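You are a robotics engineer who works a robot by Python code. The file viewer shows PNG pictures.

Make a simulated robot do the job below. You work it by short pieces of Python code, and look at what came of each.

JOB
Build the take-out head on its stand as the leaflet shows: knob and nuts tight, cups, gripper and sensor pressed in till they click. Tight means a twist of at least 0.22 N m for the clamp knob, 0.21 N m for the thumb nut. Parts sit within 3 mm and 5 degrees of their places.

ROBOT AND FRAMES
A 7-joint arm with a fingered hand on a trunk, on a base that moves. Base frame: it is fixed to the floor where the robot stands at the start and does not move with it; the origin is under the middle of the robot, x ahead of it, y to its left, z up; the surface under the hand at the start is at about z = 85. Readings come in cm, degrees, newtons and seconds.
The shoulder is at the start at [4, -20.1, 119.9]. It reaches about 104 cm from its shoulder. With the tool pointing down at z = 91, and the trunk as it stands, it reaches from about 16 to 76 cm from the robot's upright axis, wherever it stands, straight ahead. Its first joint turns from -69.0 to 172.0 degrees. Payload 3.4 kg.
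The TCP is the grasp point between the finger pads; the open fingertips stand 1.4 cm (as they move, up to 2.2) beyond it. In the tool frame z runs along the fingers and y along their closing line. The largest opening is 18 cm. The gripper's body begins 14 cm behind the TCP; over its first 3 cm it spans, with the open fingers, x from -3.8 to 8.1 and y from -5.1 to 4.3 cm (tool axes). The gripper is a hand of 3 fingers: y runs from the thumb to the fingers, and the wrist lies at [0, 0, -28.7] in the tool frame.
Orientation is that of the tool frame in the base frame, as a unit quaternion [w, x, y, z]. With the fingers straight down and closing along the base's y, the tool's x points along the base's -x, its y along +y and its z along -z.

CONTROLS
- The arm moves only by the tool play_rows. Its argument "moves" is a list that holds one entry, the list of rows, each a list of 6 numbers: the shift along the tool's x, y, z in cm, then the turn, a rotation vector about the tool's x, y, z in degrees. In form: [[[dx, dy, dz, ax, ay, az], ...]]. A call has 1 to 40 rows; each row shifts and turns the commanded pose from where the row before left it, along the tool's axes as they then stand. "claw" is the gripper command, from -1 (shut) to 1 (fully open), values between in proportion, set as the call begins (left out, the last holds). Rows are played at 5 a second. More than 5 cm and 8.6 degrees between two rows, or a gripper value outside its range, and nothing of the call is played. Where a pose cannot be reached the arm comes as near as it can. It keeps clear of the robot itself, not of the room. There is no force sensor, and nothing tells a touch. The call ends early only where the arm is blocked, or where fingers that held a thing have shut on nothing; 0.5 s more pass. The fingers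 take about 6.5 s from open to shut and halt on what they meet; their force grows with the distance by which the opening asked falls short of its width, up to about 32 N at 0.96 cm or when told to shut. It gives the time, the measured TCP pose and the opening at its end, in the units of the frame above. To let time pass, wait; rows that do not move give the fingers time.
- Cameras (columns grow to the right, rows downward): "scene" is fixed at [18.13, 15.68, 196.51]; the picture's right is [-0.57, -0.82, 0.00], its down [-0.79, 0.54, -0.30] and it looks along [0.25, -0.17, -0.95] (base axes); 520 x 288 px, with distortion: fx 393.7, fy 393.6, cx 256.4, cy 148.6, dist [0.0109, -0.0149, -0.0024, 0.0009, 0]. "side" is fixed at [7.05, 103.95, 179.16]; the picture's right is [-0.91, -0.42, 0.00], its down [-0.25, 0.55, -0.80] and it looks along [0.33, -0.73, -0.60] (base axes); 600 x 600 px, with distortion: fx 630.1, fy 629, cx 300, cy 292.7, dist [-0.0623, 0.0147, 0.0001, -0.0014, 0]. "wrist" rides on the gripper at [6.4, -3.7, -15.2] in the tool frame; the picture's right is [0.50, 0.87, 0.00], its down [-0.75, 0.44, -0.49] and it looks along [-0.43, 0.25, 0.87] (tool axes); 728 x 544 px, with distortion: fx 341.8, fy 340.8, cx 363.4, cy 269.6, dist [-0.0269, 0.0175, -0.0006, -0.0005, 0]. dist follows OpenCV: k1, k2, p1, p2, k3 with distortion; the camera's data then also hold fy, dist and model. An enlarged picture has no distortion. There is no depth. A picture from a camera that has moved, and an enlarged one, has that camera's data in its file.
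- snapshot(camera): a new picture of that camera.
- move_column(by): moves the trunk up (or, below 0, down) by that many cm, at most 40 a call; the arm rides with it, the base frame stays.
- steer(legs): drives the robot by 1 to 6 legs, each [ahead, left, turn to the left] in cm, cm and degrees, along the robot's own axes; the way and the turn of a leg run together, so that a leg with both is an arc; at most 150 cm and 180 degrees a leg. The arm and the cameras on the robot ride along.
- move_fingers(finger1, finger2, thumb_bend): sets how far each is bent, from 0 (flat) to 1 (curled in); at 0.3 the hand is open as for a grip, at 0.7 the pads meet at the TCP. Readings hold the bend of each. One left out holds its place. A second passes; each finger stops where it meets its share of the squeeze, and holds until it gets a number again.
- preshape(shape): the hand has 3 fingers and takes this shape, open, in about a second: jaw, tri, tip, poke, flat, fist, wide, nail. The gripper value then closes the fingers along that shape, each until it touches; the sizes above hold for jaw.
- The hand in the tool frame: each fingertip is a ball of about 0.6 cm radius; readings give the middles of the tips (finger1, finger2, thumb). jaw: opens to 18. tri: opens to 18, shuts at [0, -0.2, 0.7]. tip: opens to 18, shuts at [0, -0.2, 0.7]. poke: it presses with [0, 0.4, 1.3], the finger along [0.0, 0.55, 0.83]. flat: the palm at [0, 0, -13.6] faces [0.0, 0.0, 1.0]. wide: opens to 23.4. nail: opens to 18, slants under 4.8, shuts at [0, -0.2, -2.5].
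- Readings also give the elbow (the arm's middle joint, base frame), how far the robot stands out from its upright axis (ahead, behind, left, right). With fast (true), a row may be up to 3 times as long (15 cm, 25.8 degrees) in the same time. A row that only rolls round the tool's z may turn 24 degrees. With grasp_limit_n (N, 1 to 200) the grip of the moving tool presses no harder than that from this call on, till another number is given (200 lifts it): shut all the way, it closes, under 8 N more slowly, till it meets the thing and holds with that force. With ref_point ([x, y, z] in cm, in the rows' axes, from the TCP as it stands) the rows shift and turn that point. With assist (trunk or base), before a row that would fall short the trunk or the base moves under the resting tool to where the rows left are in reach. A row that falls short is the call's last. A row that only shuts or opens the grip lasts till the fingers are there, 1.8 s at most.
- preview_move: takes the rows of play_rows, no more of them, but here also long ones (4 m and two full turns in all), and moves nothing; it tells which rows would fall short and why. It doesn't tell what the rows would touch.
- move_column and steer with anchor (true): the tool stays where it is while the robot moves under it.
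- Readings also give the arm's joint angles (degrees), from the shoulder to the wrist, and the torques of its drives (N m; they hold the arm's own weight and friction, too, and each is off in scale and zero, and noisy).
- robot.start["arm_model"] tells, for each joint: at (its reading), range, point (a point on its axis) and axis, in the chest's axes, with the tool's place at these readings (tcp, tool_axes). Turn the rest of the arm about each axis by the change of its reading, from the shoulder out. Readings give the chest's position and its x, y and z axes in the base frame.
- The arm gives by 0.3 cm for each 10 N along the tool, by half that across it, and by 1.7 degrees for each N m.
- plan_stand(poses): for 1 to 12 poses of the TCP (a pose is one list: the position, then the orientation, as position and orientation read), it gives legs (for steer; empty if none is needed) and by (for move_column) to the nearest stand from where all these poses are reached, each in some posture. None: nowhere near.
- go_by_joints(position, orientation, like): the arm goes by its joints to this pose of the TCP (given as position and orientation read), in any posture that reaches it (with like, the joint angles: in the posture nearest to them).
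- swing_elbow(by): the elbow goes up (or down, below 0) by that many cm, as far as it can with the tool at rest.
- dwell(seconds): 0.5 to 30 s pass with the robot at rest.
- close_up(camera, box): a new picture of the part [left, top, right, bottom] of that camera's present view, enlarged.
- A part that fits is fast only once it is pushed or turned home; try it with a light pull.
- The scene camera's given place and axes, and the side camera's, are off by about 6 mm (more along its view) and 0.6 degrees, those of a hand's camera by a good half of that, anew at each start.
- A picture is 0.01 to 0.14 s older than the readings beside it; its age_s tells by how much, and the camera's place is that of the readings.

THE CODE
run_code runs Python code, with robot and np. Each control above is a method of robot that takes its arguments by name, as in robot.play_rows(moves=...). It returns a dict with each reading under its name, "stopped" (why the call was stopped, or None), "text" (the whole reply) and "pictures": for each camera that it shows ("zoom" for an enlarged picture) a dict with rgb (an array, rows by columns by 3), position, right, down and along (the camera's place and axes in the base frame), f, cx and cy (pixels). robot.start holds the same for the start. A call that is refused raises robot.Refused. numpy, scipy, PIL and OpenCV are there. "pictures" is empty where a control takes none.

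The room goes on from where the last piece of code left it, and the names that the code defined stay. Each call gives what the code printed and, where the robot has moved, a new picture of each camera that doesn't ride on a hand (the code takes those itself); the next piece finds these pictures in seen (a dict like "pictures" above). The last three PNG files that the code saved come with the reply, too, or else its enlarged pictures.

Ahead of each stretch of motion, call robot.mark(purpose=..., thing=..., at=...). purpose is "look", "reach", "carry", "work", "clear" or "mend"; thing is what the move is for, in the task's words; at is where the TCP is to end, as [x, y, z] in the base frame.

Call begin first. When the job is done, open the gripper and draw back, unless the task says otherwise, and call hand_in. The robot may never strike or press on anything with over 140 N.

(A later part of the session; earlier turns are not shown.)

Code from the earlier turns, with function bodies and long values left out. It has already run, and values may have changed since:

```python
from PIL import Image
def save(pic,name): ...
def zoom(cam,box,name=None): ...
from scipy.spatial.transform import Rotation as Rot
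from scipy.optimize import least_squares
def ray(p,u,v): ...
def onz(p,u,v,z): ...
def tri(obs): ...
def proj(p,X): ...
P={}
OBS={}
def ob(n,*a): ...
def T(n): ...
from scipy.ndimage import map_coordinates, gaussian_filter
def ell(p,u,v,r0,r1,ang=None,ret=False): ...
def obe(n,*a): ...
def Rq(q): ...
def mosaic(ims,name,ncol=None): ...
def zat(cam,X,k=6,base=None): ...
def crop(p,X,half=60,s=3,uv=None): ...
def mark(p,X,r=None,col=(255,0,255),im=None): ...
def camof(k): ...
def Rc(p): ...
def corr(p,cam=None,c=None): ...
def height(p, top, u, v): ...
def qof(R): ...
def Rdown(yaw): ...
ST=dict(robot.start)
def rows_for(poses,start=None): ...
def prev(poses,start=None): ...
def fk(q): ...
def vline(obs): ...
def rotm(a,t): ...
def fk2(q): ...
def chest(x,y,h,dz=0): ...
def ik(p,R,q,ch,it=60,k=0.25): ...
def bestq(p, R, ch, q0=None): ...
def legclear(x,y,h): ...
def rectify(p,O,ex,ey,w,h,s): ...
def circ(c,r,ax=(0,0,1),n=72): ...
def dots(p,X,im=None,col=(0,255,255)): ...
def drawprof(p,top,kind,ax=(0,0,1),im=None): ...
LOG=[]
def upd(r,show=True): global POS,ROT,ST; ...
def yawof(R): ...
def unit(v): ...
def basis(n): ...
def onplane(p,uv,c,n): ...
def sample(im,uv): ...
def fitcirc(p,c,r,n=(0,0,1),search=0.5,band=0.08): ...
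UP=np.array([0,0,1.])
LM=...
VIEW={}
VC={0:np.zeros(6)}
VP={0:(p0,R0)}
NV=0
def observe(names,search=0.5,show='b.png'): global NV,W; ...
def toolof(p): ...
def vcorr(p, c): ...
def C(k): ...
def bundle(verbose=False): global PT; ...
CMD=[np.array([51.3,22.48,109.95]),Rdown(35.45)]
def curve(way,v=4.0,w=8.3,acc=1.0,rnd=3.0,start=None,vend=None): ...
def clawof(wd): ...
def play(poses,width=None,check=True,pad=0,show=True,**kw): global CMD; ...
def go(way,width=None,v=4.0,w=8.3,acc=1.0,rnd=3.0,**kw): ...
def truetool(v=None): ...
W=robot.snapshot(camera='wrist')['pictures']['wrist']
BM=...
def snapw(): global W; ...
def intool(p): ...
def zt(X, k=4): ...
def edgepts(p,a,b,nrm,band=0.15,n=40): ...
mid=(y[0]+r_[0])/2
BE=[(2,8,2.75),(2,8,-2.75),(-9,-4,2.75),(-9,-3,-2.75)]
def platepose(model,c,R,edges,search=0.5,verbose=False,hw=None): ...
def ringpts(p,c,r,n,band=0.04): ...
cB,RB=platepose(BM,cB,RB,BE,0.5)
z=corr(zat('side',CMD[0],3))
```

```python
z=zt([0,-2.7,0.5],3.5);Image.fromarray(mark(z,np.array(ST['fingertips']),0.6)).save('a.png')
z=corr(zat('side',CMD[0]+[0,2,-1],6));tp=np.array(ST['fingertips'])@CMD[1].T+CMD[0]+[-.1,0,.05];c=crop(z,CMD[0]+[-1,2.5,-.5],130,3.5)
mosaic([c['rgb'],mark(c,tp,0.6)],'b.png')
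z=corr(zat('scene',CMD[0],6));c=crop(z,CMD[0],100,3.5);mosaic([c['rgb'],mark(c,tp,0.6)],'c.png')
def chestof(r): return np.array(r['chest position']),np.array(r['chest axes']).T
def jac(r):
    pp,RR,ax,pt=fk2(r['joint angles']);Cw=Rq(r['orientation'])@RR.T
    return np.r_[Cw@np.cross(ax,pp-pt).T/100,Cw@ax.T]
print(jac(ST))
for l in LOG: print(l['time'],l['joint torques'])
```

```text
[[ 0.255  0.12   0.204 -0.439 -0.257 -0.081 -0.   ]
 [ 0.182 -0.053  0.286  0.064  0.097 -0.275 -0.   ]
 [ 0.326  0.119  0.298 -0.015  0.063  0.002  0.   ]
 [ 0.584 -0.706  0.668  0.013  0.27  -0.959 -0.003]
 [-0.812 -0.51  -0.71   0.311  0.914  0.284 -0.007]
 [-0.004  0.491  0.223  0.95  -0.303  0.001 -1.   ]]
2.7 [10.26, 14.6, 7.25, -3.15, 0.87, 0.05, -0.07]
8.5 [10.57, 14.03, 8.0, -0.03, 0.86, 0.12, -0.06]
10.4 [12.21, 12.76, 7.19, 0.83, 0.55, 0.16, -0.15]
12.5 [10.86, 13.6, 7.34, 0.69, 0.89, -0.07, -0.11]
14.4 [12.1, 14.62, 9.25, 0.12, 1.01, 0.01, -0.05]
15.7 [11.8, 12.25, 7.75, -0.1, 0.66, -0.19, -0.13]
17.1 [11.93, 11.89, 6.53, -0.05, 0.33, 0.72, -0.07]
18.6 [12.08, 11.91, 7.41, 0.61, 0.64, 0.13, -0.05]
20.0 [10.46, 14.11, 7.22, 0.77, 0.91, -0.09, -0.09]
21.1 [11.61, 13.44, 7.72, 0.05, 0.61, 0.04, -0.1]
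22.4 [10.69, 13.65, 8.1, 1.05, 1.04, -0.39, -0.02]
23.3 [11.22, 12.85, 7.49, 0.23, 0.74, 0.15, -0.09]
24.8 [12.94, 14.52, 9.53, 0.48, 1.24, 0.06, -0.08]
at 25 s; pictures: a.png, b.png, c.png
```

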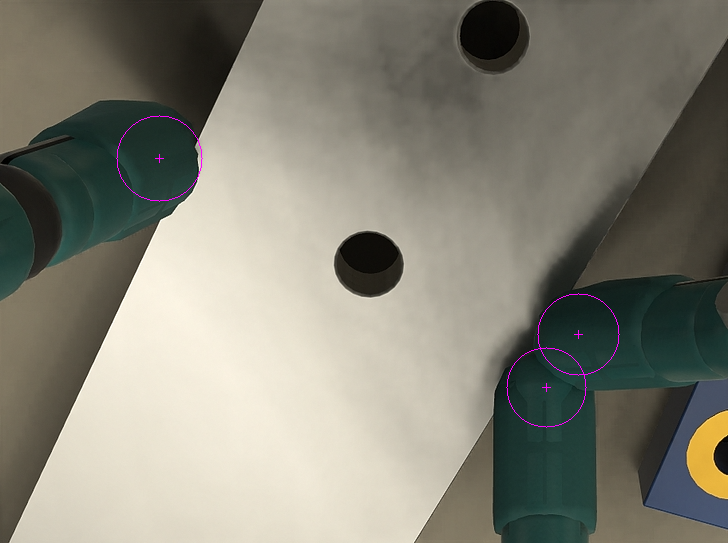

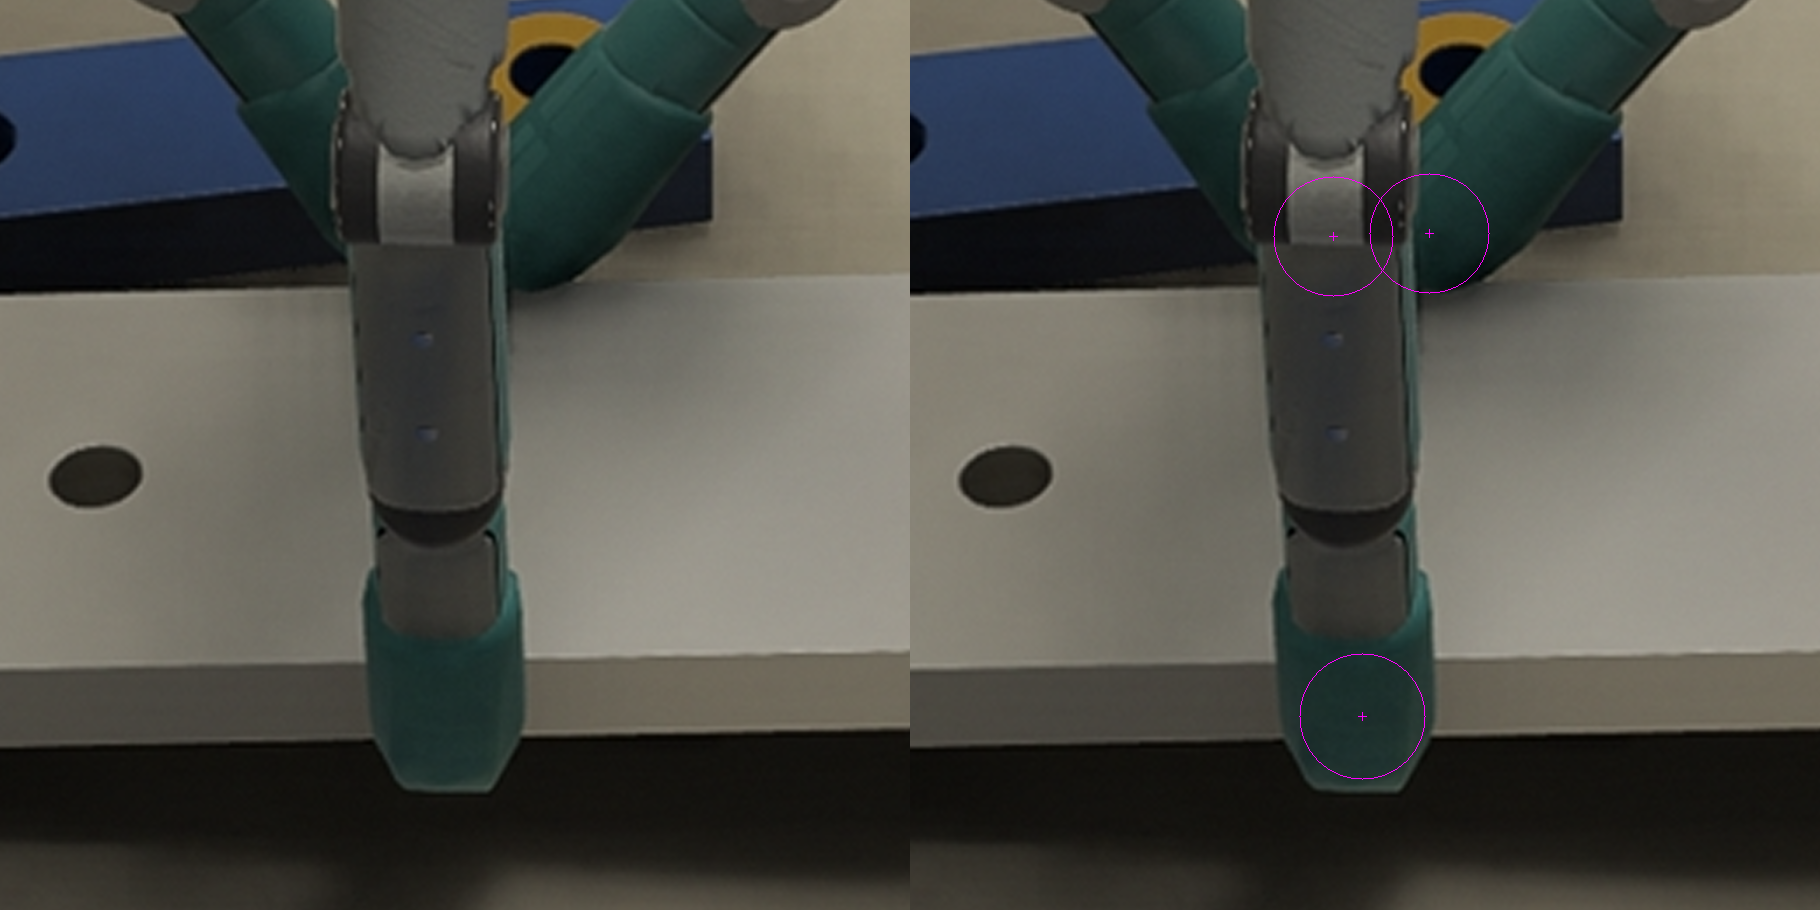

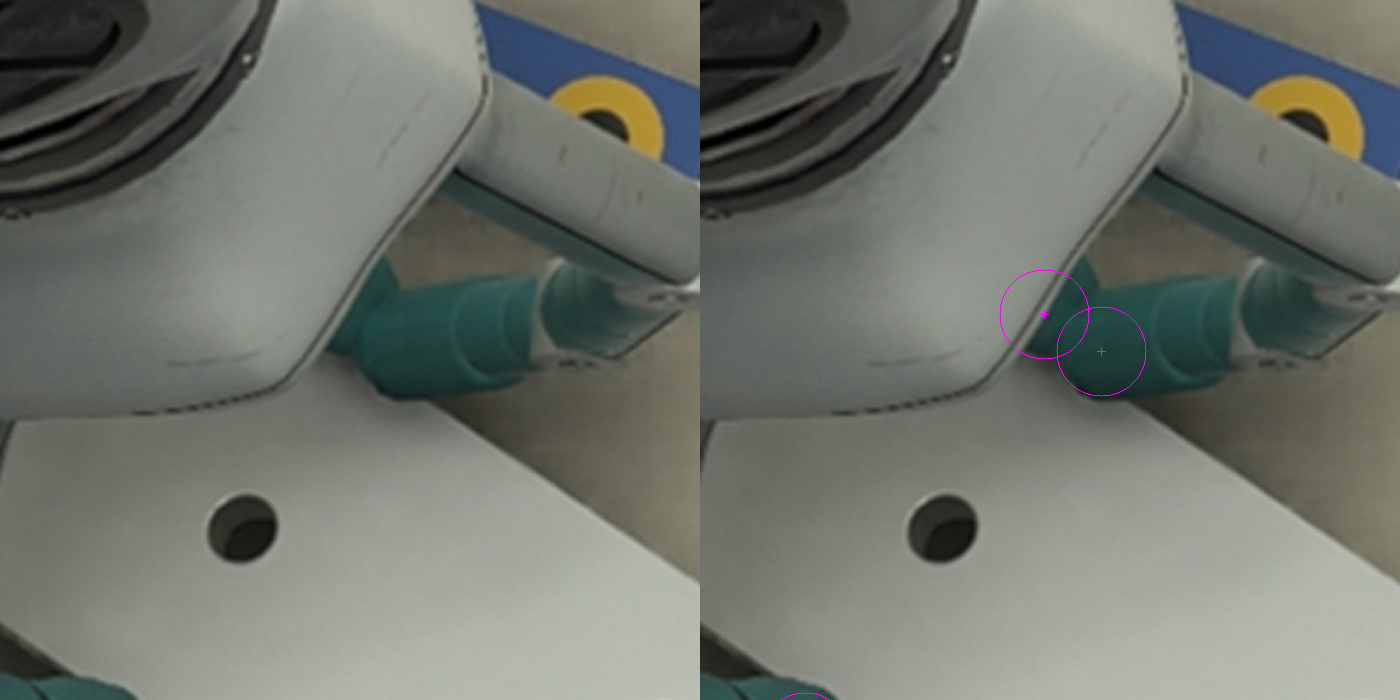

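```python
tgt=CMD[0]+[0,0,-2.05]
robot.mark(purpose='mend',thing='beam',at=list(map(float,tgt)))
go([(tgt,CMD[1])],v=0.8,acc=0.3)
cB,RB=platepose(BM,np.array([0.08,-2.75,0.35]),np.eye(3),BE,0.5)
play([(CMD[0]+CMD[1]@[0,-0.1*i,0.012*i],CMD[1]) for i in range(1,9)],0,pad=4,grasp_limit_n=200)
cB,RB=platepose(BM,np.array([0.1,ST['fingertips'][2][1]+3.15,0.2]),np.eye(3),BE,search=0.7);save(W,'a.png')
z=corr(zat('side',CMD[0],3));save(z,'b.png')
```

```text
t 26.4 pos [49.01 19.54 86.87] yaw -157.16 zax [-0.     0.002 -1.   ] w 4.89 stop None 
   q [-28.7, 104.9, 18.4, 121.9, -87.2, 70.9, -39.2] tau [9.92, 12.57, 6.16, 0.76, 0.36, -0.67, -0.07] 
   tips [[0.55, 0.33, 0.49], [-0.3, 0.39, 0.35], [-0.03, -5.88, 0.85]] [0.7, 0.71, 0.44]
   read-cmd [-0.053 -0.137  0.56 ] [0.112 0.022 0.203]
bRed [-6.757 -2.961  0.35 ] 1.427 0.4
in tool [ 0.014 -2.741  0.627] [ 3.946 -0.062  1.676] res 0.0045 dw 0.041
t 28.8 pos [48.65 20.29 86.3 ] yaw -157.27 zax [ 0.001 -0.006 -1.   ] w 4.97 stop None 
   q [-31.3, 107.7, 19.3, 122.3, -87.0, 68.4, -37.1] tau [11.78, 12.63, 7.84, 1.62, 1.13, -0.5, -0.06] 
   tips [[0.17, 0.57, 0.56], [-0.4, 0.54, 0.63], [-0.03, -5.61, 0.57]] [0.71, 0.7, 0.48]
   read-cmd [-0.105 -0.125  0.086] [-0.337 -0.068  0.091]
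in tool [-0.025 -2.541  0.252] [ 1.561 -0.137  1.435] res 0.0046 dw 0.039
at 29 s; pictures: scene, side, a.png, b.png
```

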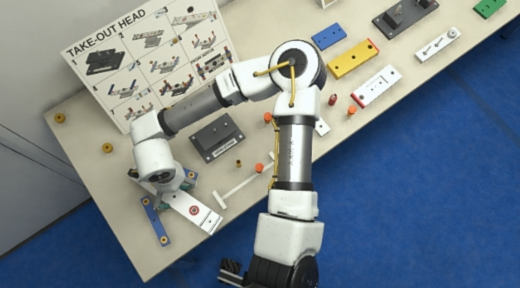

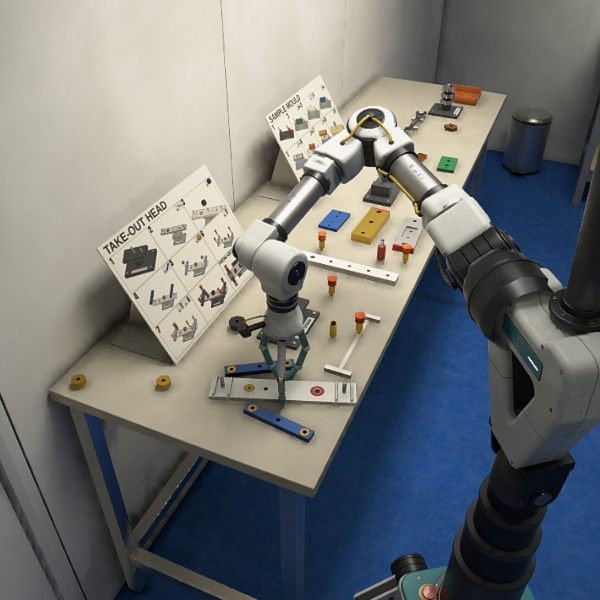

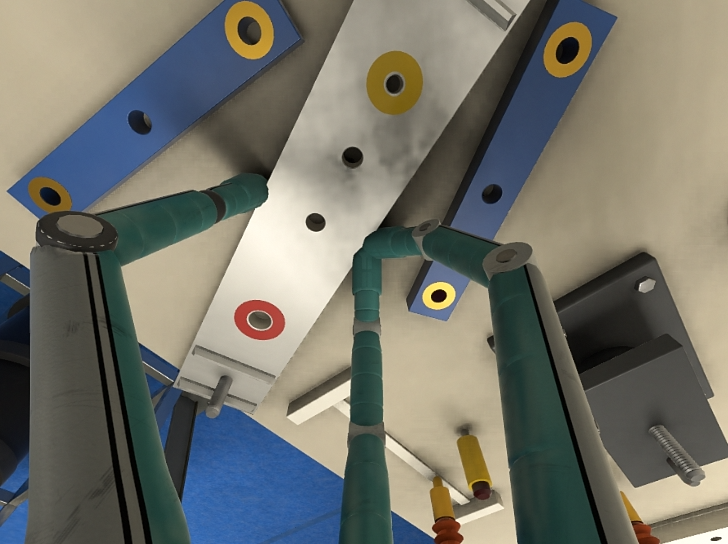

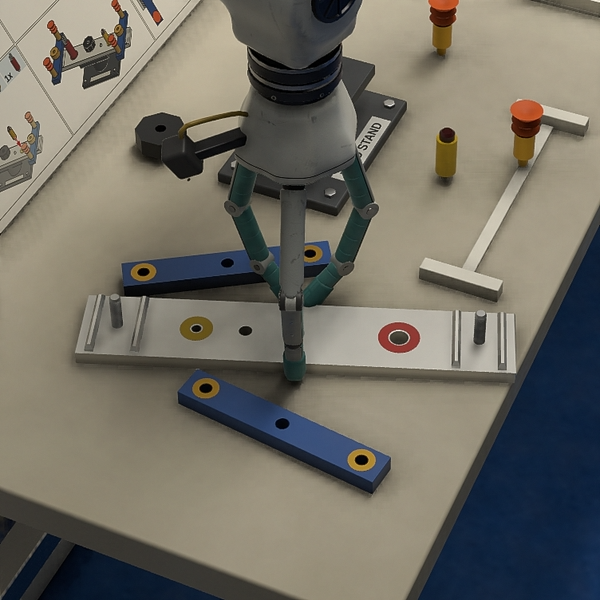

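```python
print('flat normal in tool',np.degrees(ROT.T@-UP),np.degrees(toolof(W)[1].T@-UP),np.degrees(RB[:,2]))
robot.mark(purpose='carry',thing='beam',at=[53.3,3.1,91.4])
go([(CMD[0]+[0,0,2.5],CMD[1])],v=1.0,acc=0.3)
cB,RB=platepose(BM,cB,RB,BE,0.5);save(W,'a.png')
z=corr(zat('side',CMD[0],3));save(z,'b.png')
```

```text
flat normal in tool [ 0.068 -0.337 57.295] [-0.098 -0.299 57.295] [-0.117 -1.563 57.274]
t 30.4 pos [48.58 20.34 88.85] yaw -157.27 zax [ 0.001 -0.004 -1.   ] w 4.93 stop None 
   q [-27.0, 106.7, 19.5, 122.9, -84.9, 72.2, -37.8] tau [13.3, 14.14, 9.67, 0.6, 1.23, 0.01, -0.05] 
   tips [[0.19, 0.61, 0.71], [-0.4, 0.54, 0.63], [-0.02, -5.74, 0.63]] [0.71, 0.7, 0.48]
   read-cmd [-0.175 -0.075  0.136] [-0.225 -0.045  0.091]
in tool [-0.014 -2.544  0.281] [ 2.119 -1.569  1.36 ] res 0.0047 dw 0.04
at 30 s; pictures: scene, side, a.png, b.png
```

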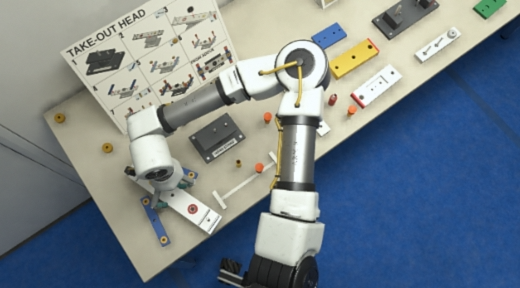

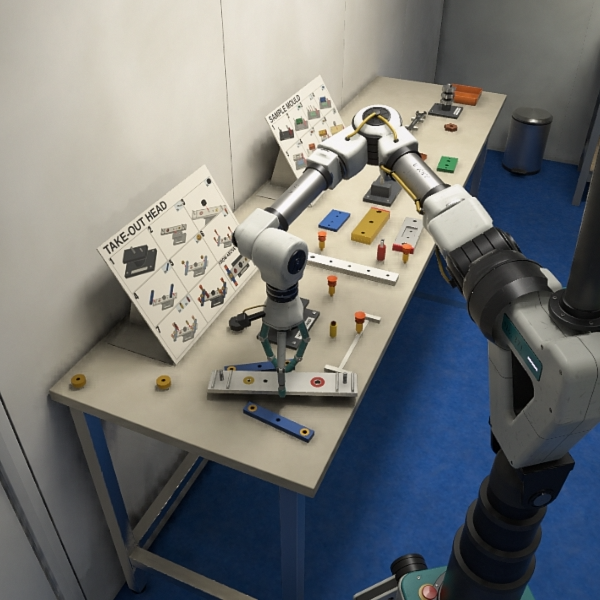

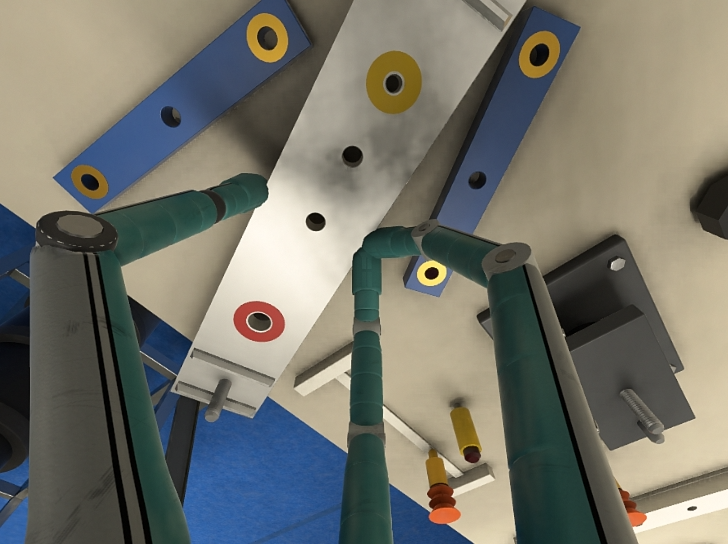

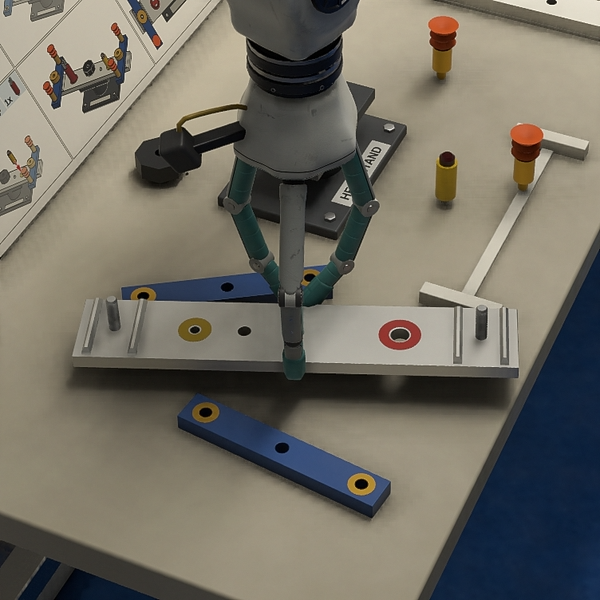

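```python
Rs=Rdown(91.2+1.4)
p1=np.array([50.3,3.8,97.0])-Rs@cB
way=[(CMD[0]+[0,-0.5,6.5],Rdown(-165)),(np.array([47.0,13,97.6]),Rdown(147)),(p1,Rs)]
ps=curve(way,v=2.5,w=6,acc=0.45,rnd=3);print(len(ps))
play(ps)
cB,RB=platepose(BM,cB,RB,BE,0.8);save(W,'a.png')
```

```text
25
t 35.8 pos [47.64  3.64 97.6 ] yaw 92.68 zax [-0.004 -0.004 -1.   ] w 4.92 stop None 
   q [-43.6, 68.3, 70.7, 123.8, -91.3, 115.7, 47.3] tau [3.68, 14.31, 8.7, 1.54, 0.8, 0.1, -0.03] 
   tips [[0.19, 0.61, 0.71], [-0.4, 0.54, 0.63], [0.0, -5.59, 0.65]] [0.71, 0.7, 0.48]
   read-cmd [-0.119 -0.031  0.319] [-0.249  0.238  0.076]
in tool [-0.007 -2.544  0.307] [ 1.529 -2.469  1.183] res 0.0039 dw 0.047
at 36 s; pictures: scene, side, a.png
```

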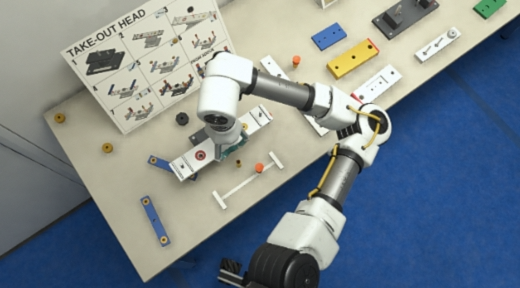

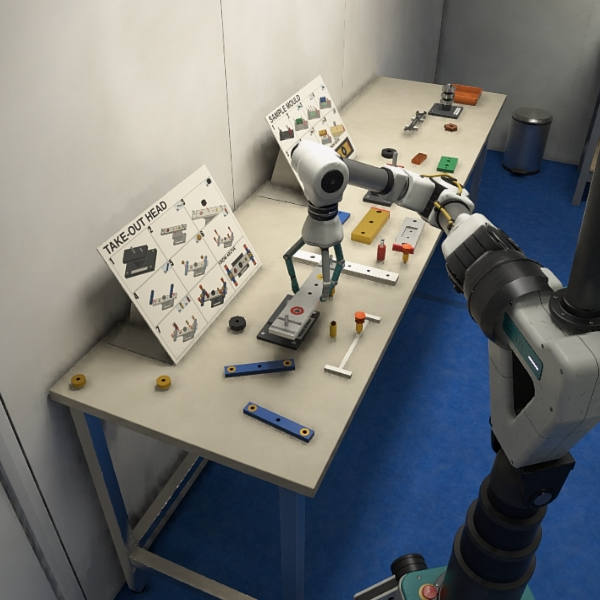

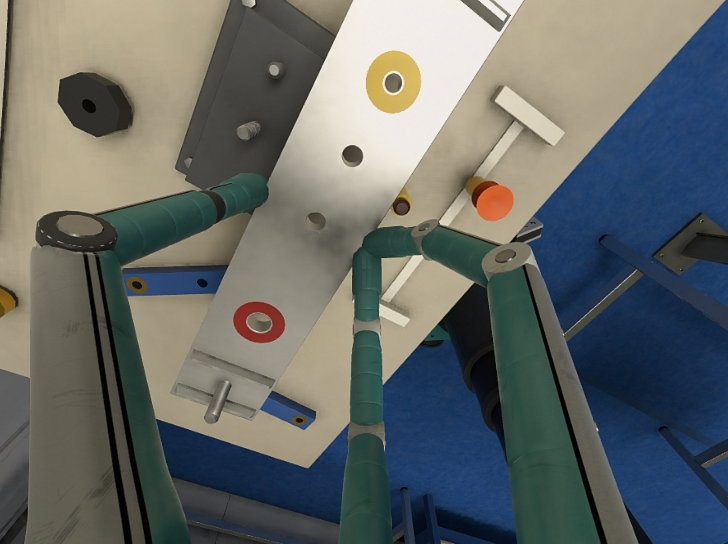

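```python
print(ST['elbow'])
def retire(old,new):
    PT[new]=PT[old].copy();LM[new]=LM.pop(old)
for n in ['a1A2','a1M','a1B','a2A2','a2M2','a2B2']: retire(n,n[:3]+'3')
LM['stud_top']=(0.225,UP);LM['pin_top']=(0.2,UP);LM['cupD']=(1.25,UP);LM['cupC']=(1.25,UP);LM['sens']=(0.35,UP)
PT['a1B3']+=[0.3,-0.35,0];PT['a1M3']+=[0.15,-0.15,0]
observe(list(LM),0.6)
```

```text
[29.1, -22.56, 111.3]
knob [-0.08   0.211  0.   ] 0.433 1.0
a1A3 [-0.37  -0.016  0.   ] 0.929 0.32
a1M3 [-0.255  0.12   0.   ] 0.469 1.0
a1B3 [-0.29   0.118  0.   ] 0.906 1.0
a2A3 [-0.278 -0.507  0.   ] 0.877 0.32
a2M3 [0.043 0.368 0.   ] 0.461 0.28
a2B3 [-0.109  0.15   0.   ] 0.909 0.89
stud_top [-0.489 -0.576  0.   ] 0.213 0.38
pin_top [-0.037  0.213  0.   ] 0.252 1.0
cupD [-0.035  0.175  0.   ] 1.25 1.0
sens [ 0.358 -0.25   0.   ] 0.327 0.35
at 36 s; pictures: b.png
```

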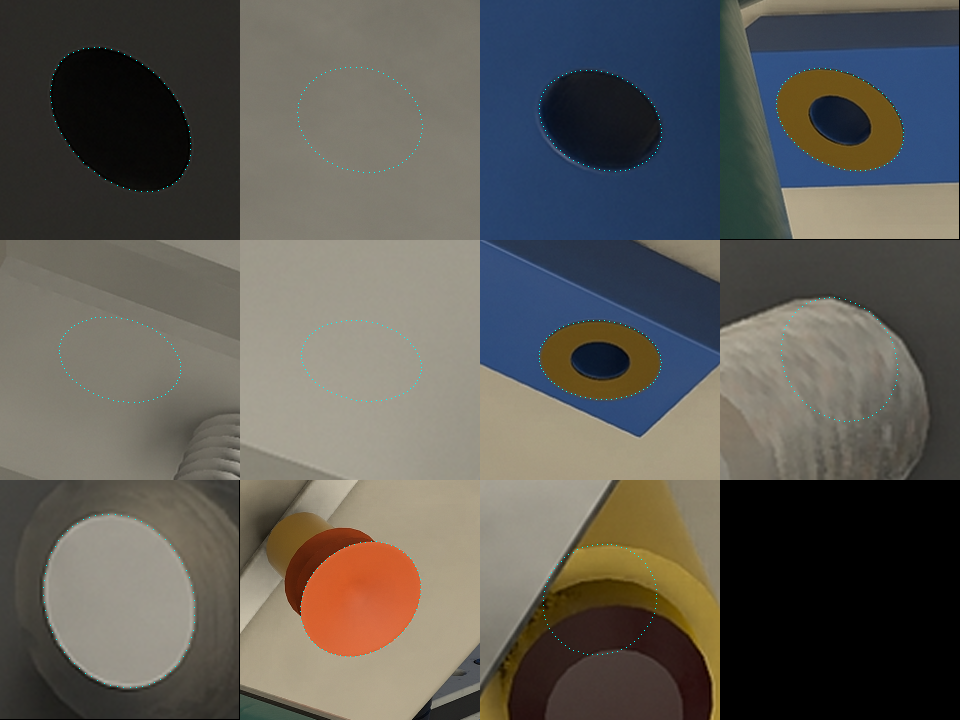

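```python
SV=np.array([.09,.09,.09,.1,.1,.1]);LM['stud_top']=(0.25,UP);LM['pin_top']=(0.25,UP);LM['sens']=(0.3,UP)
def pnp(v=None):
    v=NV if v is None else v
    L=[(n,k,u,w) for n in OBS for k,u,w in OBS[n] if VIEW.get(k)==v and len(OBS[n])>=3]
    def f(c): return np.concatenate([c/SV]+[(proj(corr(vcorr(P[k],c),'wrist'),PT[n])-[u,w])/1.0 for n,k,u,w in L])
    s=least_squares(f,VC[v],loss='soft_l1',f_scale=2);VC[v]=s.x
    return s.x,[(l[0],round(float(e),1)) for l,e in zip(L,np.linalg.norm(s.fun[6:].reshape(-1,2),axis=1))]
def cw(z): return corr(vcorr(z,VC[NV]),'wrist')
def more(names,search=0.1,show='b.png',qmin=0.6,ims=None):
    ims=[] if ims is None else ims
    for n in names:
        key=f'w{NV}_{n}'
        if key in P: continue
        r,nn=LM[n];u,v=proj(cw(W),PT[n]);d=np.dot(PT[n]-W['position'],W['along'])
        if not(8<u<720 and 8<v<536) or d<3: continue
        k=float(np.clip(544/(3.2*(r+search)*W['f']/d),2,6))
        z=zat('wrist',PT[n],k,cw(W));zc=cw(z);c,rr,q=fitcirc(zc,PT[n],r,nn,search)
        if q>qmin and abs(rr-r)<0.04:
            print(' ',n,c-PT[n],round(rr,3),round(q,2))
            h=int(min(260,2.0*r*z['f']/d));cc=crop(zc,c,h,90/h);ims.append(dots(cc,circ(c,rr,nn)))
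            P[key]=z;VIEW[key]=NV;ob(n,(key,*proj(zc,c)))
    if show and ims: mosaic(ims,show,6)
    return ims
def observe(names=None,search=0.45,show='b.png'):
    global NV
    names=list(LM) if names is None else names
    NV+=1;VC[NV]=np.zeros(6);VP[NV]=(POS.copy(),ROT.copy(),CMD[0].copy(),CMD[1].copy());snapw();P[f'w{NV}_full']=W;VIEW[f'w{NV}_full']=NV
    ims=more([n for n in names if LM[n][0]>0.4],search,None);pnp()
    more(names,0.08,show,0.5,ims);print('pnp',pnp())
    a,b=truetool();print('true-cmd',a-CMD[0],np.degrees(Rot.from_matrix(b@CMD[1].T).as_rotvec()))
print(pnp());more(list(LM),0.08,qmin=0.45);print(pnp())
def fixedobs(names,search=0.4,tag=None):
    for n in names:
        for cam in ['side','scene']:
            z=zat(cam,PT[n]);zc=corr(z);c,rr,q=fitcirc(zc,PT[n],LM[n][0],LM[n][1],search,0.12)
            ok=q>0.5 and abs(rr-LM[n][0])<0.04
            print(n,cam,c-PT[n],round(rr,3),round(q,2),ok)
            if ok: key=f'{cam}{NV}_{n}';P[key]=z;ob(n,(key,*proj(zc,c)))
fixedobs(['a1A3','a1B3','a2A3','a2B3'])
bundle(['stud_top','pin_top','knob','cupD','sens','topNL','topNR','topFL','topFR'])
```

```text
(array([ 0.038, -0.196,  0.013,  0.023, -0.06 , -0.114]), [('pin_top', 0.6), ('knob', 0.3), ('cupD', 0.4)])
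(array([ 0.038, -0.196,  0.013,  0.023, -0.06 , -0.114]), [('pin_top', 0.6), ('knob', 0.3), ('cupD', 0.4)])
a1A3 side [-0.121  0.015  0.   ] 0.901 0.96 True
a1A3 scene [-0.124  0.011  0.   ] 0.905 0.47 False
a1B3 side [-0.189 -0.098  0.   ] 0.899 0.93 True
a1B3 scene [-0.195 -0.073  0.   ] 0.904 0.96 True
a2A3 side [-0.052 -0.053  0.   ] 0.899 0.99 True
a2A3 scene [-0.064 -0.03   0.   ] 0.902 0.96 True
a2B3 side [ 0.03  -0.064  0.   ] 0.901 1.0 True
a2B3 scene [ 0.011 -0.029  0.   ] 0.904 0.97 True
wrist cal [ 0.091  0.112 -0.271  0.164  0.155  0.533] rms px 0.27 {4: array([-0.02 ,  0.015, -0.032, -0.001,  0.005,  0.027]), 5: array([ 0.038, -0.049,  0.117,  0.054,  0.006, -0.075]), 6: array([ 0.051, -0.123,  0.007,  0.001,  0.041, -0.051])}
stud_top [55.762  3.142 92.709] [0.8 0.6 0.9 0.4 0.3]
pin_top [55.871 -0.45  91.522] [1.6 0.5 0.6 0.5 0.4 0.1]
topNL [52.906  8.541 90.084] [1.9 0.8 0.7]
topFL [58.4    8.71  90.078] [0.7 1.1 0.1]
topNR [53.102 -2.348 90.102] [0.1 0.4 0.3]
topFR [58.637 -2.209 90.097] [0.2 0.1]
knob [66.375  8.599 87.244] [0.4 0.1 0.2 0.1 0.1 0.1]
cupD [40.107 -1.217 90.81 ] [0.3 0.1 0.1]
sens [45.004  2.541 89.844] [0.1 0.2]
at 36 s; pictures: 321_zoom.png, 322_zoom.png, 323_zoom.png
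```

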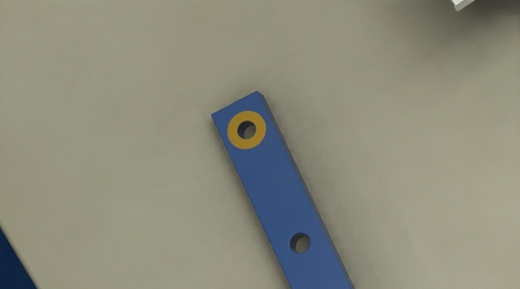

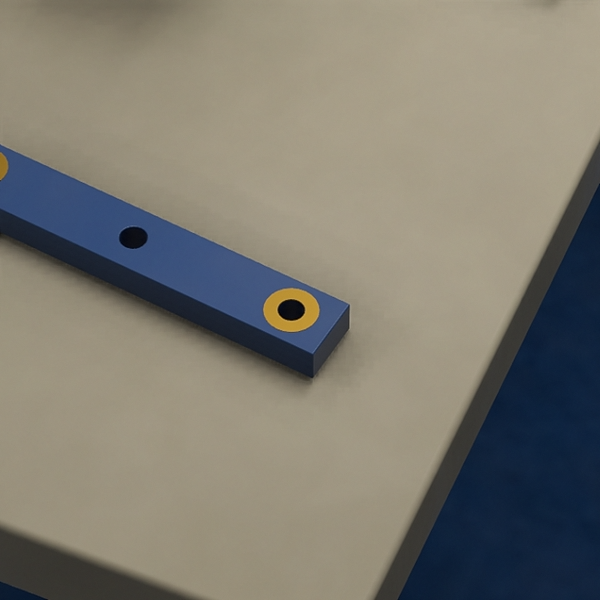

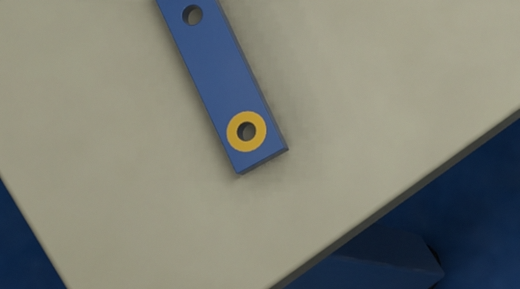

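```python
z=cw(zat('wrist',PT['stud_top'],6,cw(W)));c1=crop(z,PT['stud_top'],70,4)
z=cw(zat('wrist',PT['sens'],6,cw(W)));c2=crop(z,PT['sens'],70,4)
mosaic([dots(c1,circ(PT['stud_top'],.25)),drawprof(c2,PT['sens'],'sens')],'c.png')
a,b=truetool();print('true-cmd',a-CMD[0],np.degrees(Rot.from_matrix(b@CMD[1].T).as_rotvec()))
def Rx(d): return Rot.from_euler('x',d,degrees=True).as_matrix()
def Ry(d): return Rot.from_euler('y',d,degrees=True).as_matrix()
def Rz(d): return Rot.from_euler('z',d,degrees=True).as_matrix()
def aim(c,Rin,p,R,tt=None):
    """command that brings the held part (c,Rin in tool) to world pose p,R"""
    a,b=tt or truetool();Rt=R@Rin.T;pt=np.array(p)-Rt@c
    return pt-(a-CMD[0]),CMD[1]@b.T@Rt
BYAW=91.35
tp,tR=aim(cB,Rx(-1.2)@RB,PT['stud_top']+[0,0,1.0+0.65],Rdown(BYAW));print(tp)
go([(tp+[-0.8,0,1.2],tR),(tp,tR)],v=1.5,acc=0.4,rnd=1)
cB,RB=platepose(BM,cB,RB,BE,0.4);observe();save(W,'a.png')
a,b=truetool();print('beam',a+b@cB,yawof(b@RB),np.degrees((b@Rx(-1.2)@RB)[:,2]))
```

```text
true-cmd [-0.014  0.049  0.139] [-0.149  0.184  0.148]
[53.236  2.986 94.543]
t 37.7 pos [53.28  2.86 94.72] yaw 92.76 zax [ 0.002 -0.041 -0.999] w 4.92 stop None 
   q [-44.7, 72.7, 65.0, 115.4, -96.4, 109.9, 42.2] tau [5.52, 13.81, 9.9, 1.97, 0.79, -0.02, -0.07] 
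   tips [[0.19, 0.61, 0.71], [-0.4, 0.54, 0.63], [0.0, -5.59, 0.65]] [0.71, 0.7, 0.48]
   read-cmd [ 0.044 -0.126  0.177] [-0.029 -0.191  0.351]
in tool [ 0.023 -2.551  0.264] [ 1.867 -2.073  1.301] res 0.0053 dw 0.042
  a1A3 [-0.105  0.093  0.   ] 0.898 0.68
  a1B3 [ 0.056 -0.031  0.   ] 0.904 0.99
  a2A3 [ 0.083 -0.031  0.   ] 0.907 0.92
  a2M3 [0.031 0.039 0.   ] 0.464 1.0
  a2B3 [ 0.114 -0.028  0.   ] 0.909 0.89
  cupD [0.016 0.059 0.   ] 1.25 0.92
  knob [-0.011 -0.01   0.   ] 0.433 1.0
  nutNear [0.035 0.057 0.   ] 0.432 1.0
pnp (array([ 0.012, -0.024,  0.022,  0.024,  0.093,  0.152]), [('nutNear', 0.6), ('knob', 0.2), ('cupD', 0.5), ('a1B3', 0.8), ('a2B3', 0.4), ('a2A3', 0.3)])
true-cmd [0.062 0.058 0.171] [ 0.001 -0.063  0.37 ]
beam [55.848  3.134 94.446] 91.51440674890935 [  0.6    -0.234 -57.292]
at 38 s; pictures: scene, side, c.png, b.png, a.png
```

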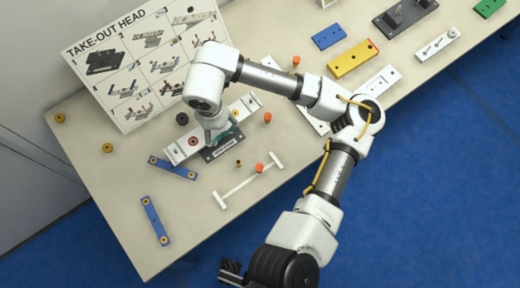

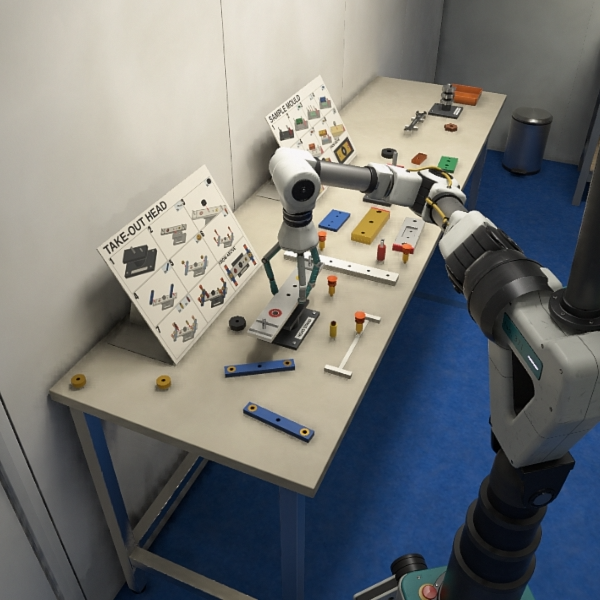

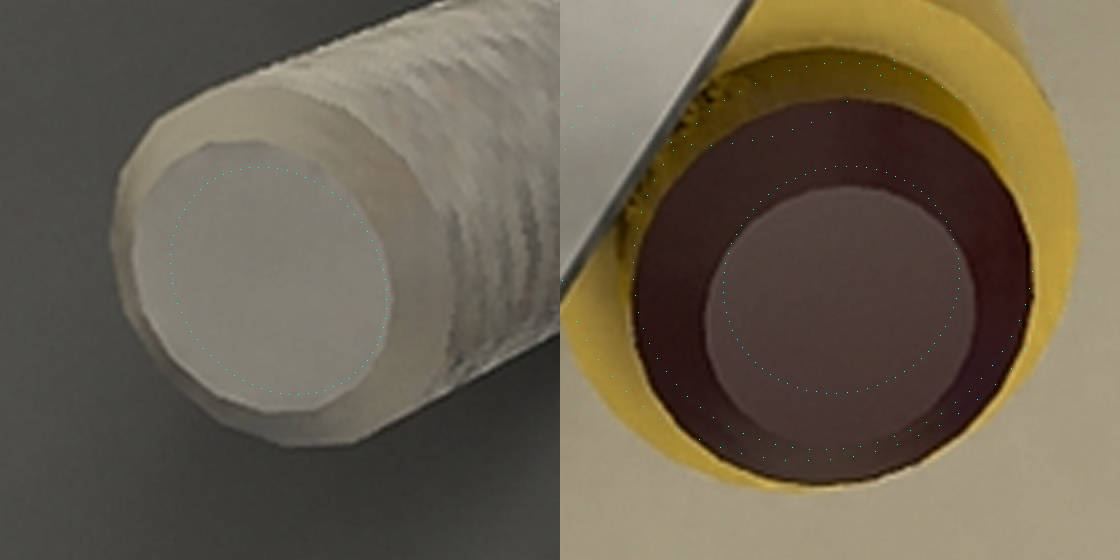

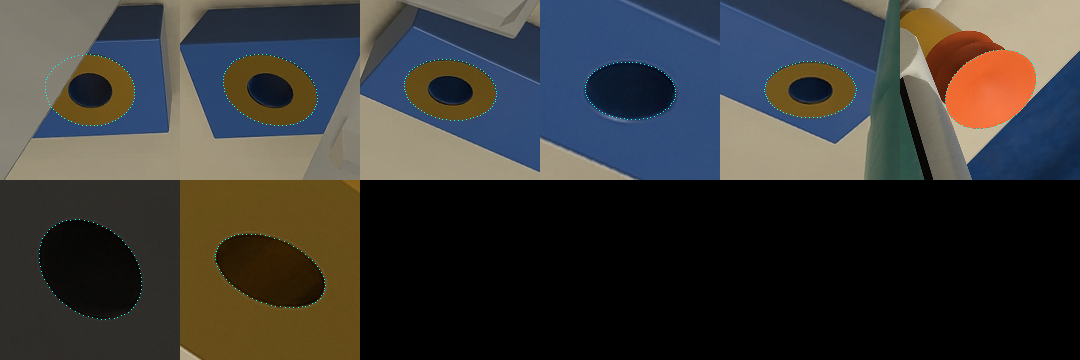

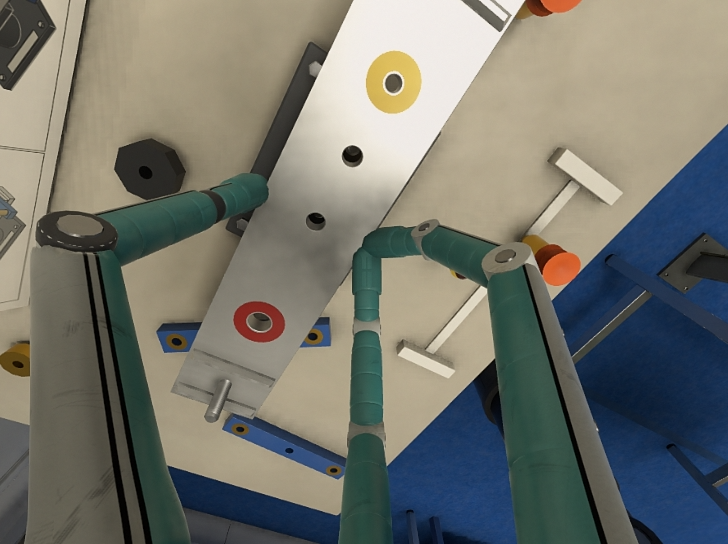

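```python
LM['stud_top']=(0.29,UP);LM['sens']=(0.4,UP)
go([(CMD[0]+[-0.05,0.02,-0.5],CMD[1]),(CMD[0]+[-0.05,0.02,-1.6],CMD[1])],v=0.4,acc=0.25,rnd=0.2)
cB,RB=platepose(BM,cB,RB,BE,0.3);observe(show=None)
a,b=truetool();print('beam',a+b@cB,yawof(b@RB),np.degrees((b@Rx(-1.2)@RB)[:,2]))
save(zt(cB+RB@[1.6,0,0],4.5),'a.png')
```

```text
t 39.2 pos [53.17  2.95 92.99] yaw 92.67 zax [-0.002 -0.04  -0.999] w 4.92 stop None 
   q [-45.2, 72.0, 63.1, 115.6, -97.5, 108.0, 42.0] tau [5.51, 13.8, 9.54, 2.62, 0.82, 0.01, -0.1] 
   tips [[0.19, 0.61, 0.71], [-0.4, 0.54, 0.63], [0.02, -5.74, 0.62]] [0.71, 0.7, 0.48]
   read-cmd [-0.016 -0.056  0.047] [0.045 0.052 0.267]
in tool [ 0.023 -2.554  0.236] [ 1.497 -1.973  1.325] res 0.0047 dw 0.043
  a1A3 [-0.204  0.262  0.   ] 0.902 0.79
  a1B3 [-0.043  0.184  0.   ] 0.91 1.0
  a2A3 [-0.058  0.191  0.   ] 0.912 0.94
  a2M3 [-0.135  0.257  0.   ] 0.464 0.99
  a2B3 [-0.062  0.159  0.   ] 0.914 0.75
  cupD [-0.059  0.154  0.   ] 1.253 0.97
  knob [0.029 0.01  0.   ] 0.433 1.0
  stud_top [0.068 0.027 0.   ] 0.3 0.86
  pin_top [0.036 0.015 0.   ] 0.25 0.78
pnp (array([ 0.038, -0.16 , -0.028,  0.016, -0.01 , -0.034]), [('stud_top', 2.9), ('pin_top', 1.4), ('knob', 0.5), ('cupD', 0.5), ('a1B3', 0.3), ('a2B3', 0.9), ('a1A3', 10.6), ('a2A3', 0.3)])
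true-cmd [-0.032  0.099  0.122] [0.056 0.044 0.328]
beam [55.706  3.195 92.821] 91.4405929547788 [  0.128  -0.293 -57.295]
at 39 s; pictures: scene, side, a.png
```

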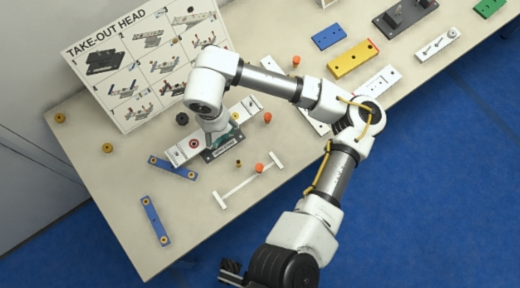

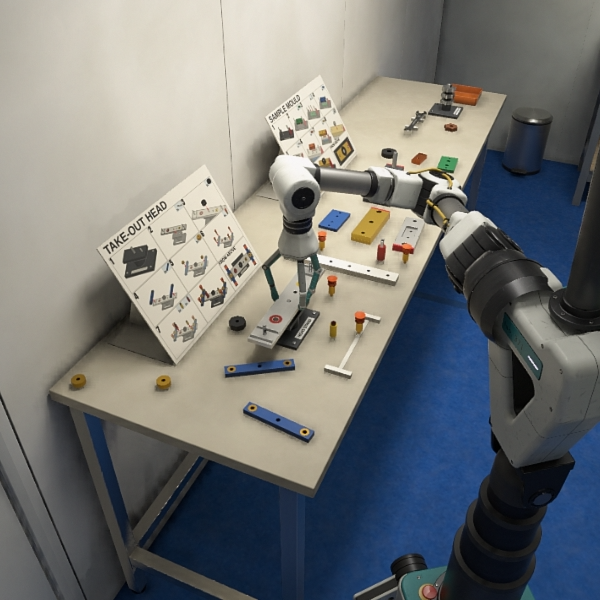

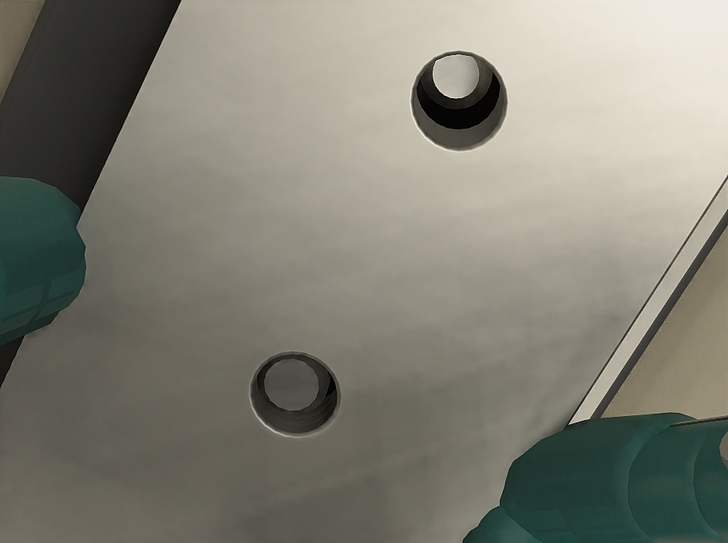

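```python
OBS['a1A3']=[o for o in OBS['a1A3']]
go([(CMD[0]+[0.06,-0.02,-0.4],CMD[1]),(CMD[0]+[0.06,-0.02,-1.8],CMD[1])],v=0.5,acc=0.25,rnd=0.2)
cB,RB=platepose({k:BM[k] for k in ['bYel','bRed']},cB,RB,BE,0.3);observe(show=None)
a,b=truetool();print('beam',a+b@cB,yawof(b@RB),np.degrees((b@Rx(-1.2)@RB)[:,2]))
save(zt(cB+RB@[1.6,0,0],3),'a.png');save(zat('side',[56,5,90],4),'b.png')
```

```text
t 40.5 pos [53.07  2.91 91.45] yaw 92.75 zax [-0.002 -0.04  -0.999] w 4.92 stop None 
   q [-47.6, 71.6, 62.6, 115.7, -98.3, 105.2, 41.7] tau [4.98, 12.48, 8.95, 1.91, 0.64, 0.11, -0.07] 
   tips [[0.19, 0.61, 0.71], [-0.39, 0.55, 0.57], [0.02, -5.74, 0.62]] [0.71, 0.7, 0.48]
   read-cmd [-0.176 -0.076  0.307] [0.046 0.053 0.346]
in tool [ 0.016 -2.563  0.235] [ 1.452 -2.327  1.295] res 0.0034 dw 0.042
  a1A3 [-0.229  0.052  0.   ] 0.899 0.86
  a1B3 [-0.112 -0.048  0.   ] 0.906 1.0
  a2A3 [-0.097 -0.091  0.   ] 0.908 0.9
  a2M3 [-0.153 -0.029  0.   ] 0.463 1.0
  a2B3 [-0.06  -0.134  0.   ] 0.913 0.74
  cupD [-0.021 -0.007  0.   ] 1.249 0.99
  knob [0.04  0.007 0.   ] 0.433 1.0
  stud_top [0.044 0.029 0.   ] 0.323 0.53
  pin_top [0.048 0.012 0.   ] 0.252 1.0
pnp (array([ 0.081, -0.014,  0.04 ,  0.028,  0.004, -0.096]), [('stud_top', 0.9), ('pin_top', 0.4), ('knob', 1.3), ('cupD', 1.1), ('a1B3', 0.9), ('a2B3', 1.2), ('a1A3', 10.7), ('a2A3', 0.8), ('a2M3', 3.2)])
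true-cmd [-0.077  0.077  0.262] [0.062 0.091 0.356]
beam [55.73   3.161 91.159] 91.49244241739147 [  0.022   0.065 -57.296]
at 41 s; pictures: scene, side, a.png, b.png
```

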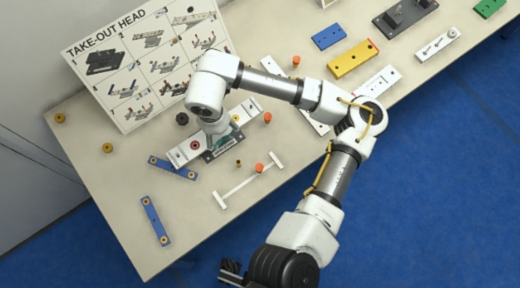

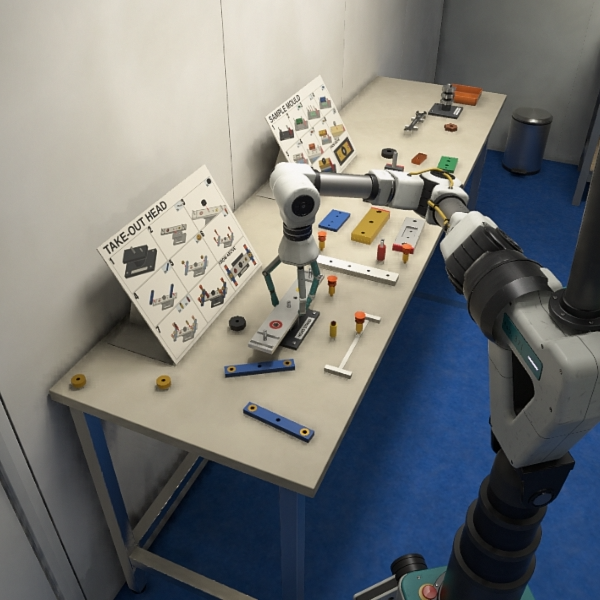

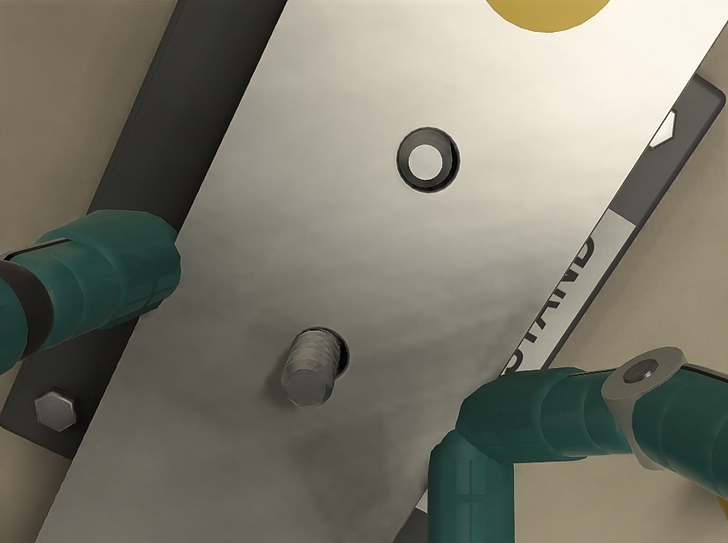

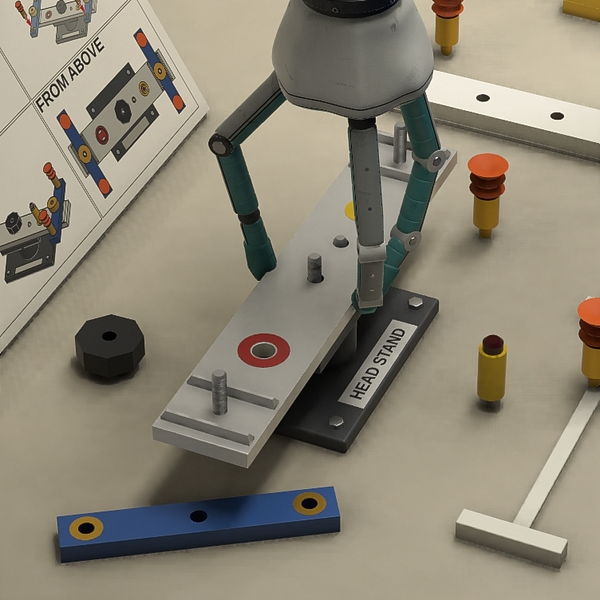

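```python
robot.mark(purpose='clear',thing='beam',at=list(map(float,CMD[0]+[0,0,4])))
play([],11.8,pad=3)
assert ST['fingertips'][2][1]<-6.05
robot.mark(purpose='reach',thing='clamp knob',at=[66.4,8.6,87.3])
K=PT['knob']
way=[(CMD[0]+[0,0,5.0],Rdown(96)),(np.array([61,6,97.0]),Rdown(175)),(np.array([K[0],K[1],96.0]),Rdown(255)),(np.array([K[0],K[1],90.5]),Rdown(274))]
ps=curve(way,v=2.5,acc=0.7,rnd=2);print(len(ps))
play(ps[:3],show=False);play(ps[3:],6.2)
observe();save(W,'a.png')
```

```text
t 44.1 pos [53.04  3.03 91.33] yaw 92.76 zax [ 0.002 -0.041 -0.999] w 11.85 stop None 
   q [-47.6, 71.5, 62.4, 115.8, -98.5, 104.9, 41.8] tau [4.32, 12.53, 8.46, 2.22, 0.75, 0.08, -0.06] 
   tips [[5.65, 3.29, 0.64], [-5.62, 3.32, 0.8], [-0.01, -6.64, 0.62]] [0.44, 0.44, 0.44]
   read-cmd [-0.206  0.044  0.187] [-0.029 -0.191  0.351]
27
t 50.5 pos [66.3   8.67 90.62] yaw -85.70 zax [ 0.002 -0.007 -1.   ] w 6.23 stop None 
   q [-45.4, 94.4, 46.3, 90.9, -87.8, 87.1, -144.5] tau [11.26, 13.27, 9.45, 1.25, 0.77, -0.01, -0.12] 
   tips [[3.13, 1.93, 0.7], [-3.23, 1.82, 0.71], [0.0, -3.71, 0.8]] [0.57, 0.57, 0.56]
   read-cmd [-0.075  0.071  0.12 ] [-0.402 -0.095  0.296]
  knob [0.006 0.097 0.   ] 0.431 1.0
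pnp (array([-0.011, -0.087,  0.025, -0.006,  0.001, -0.   ]), [('knob', 0.1)])
true-cmd [-0.002  0.181  0.034] [-0.337  0.097  0.306]
at 50 s; pictures: scene, side, b.png, a.png
```

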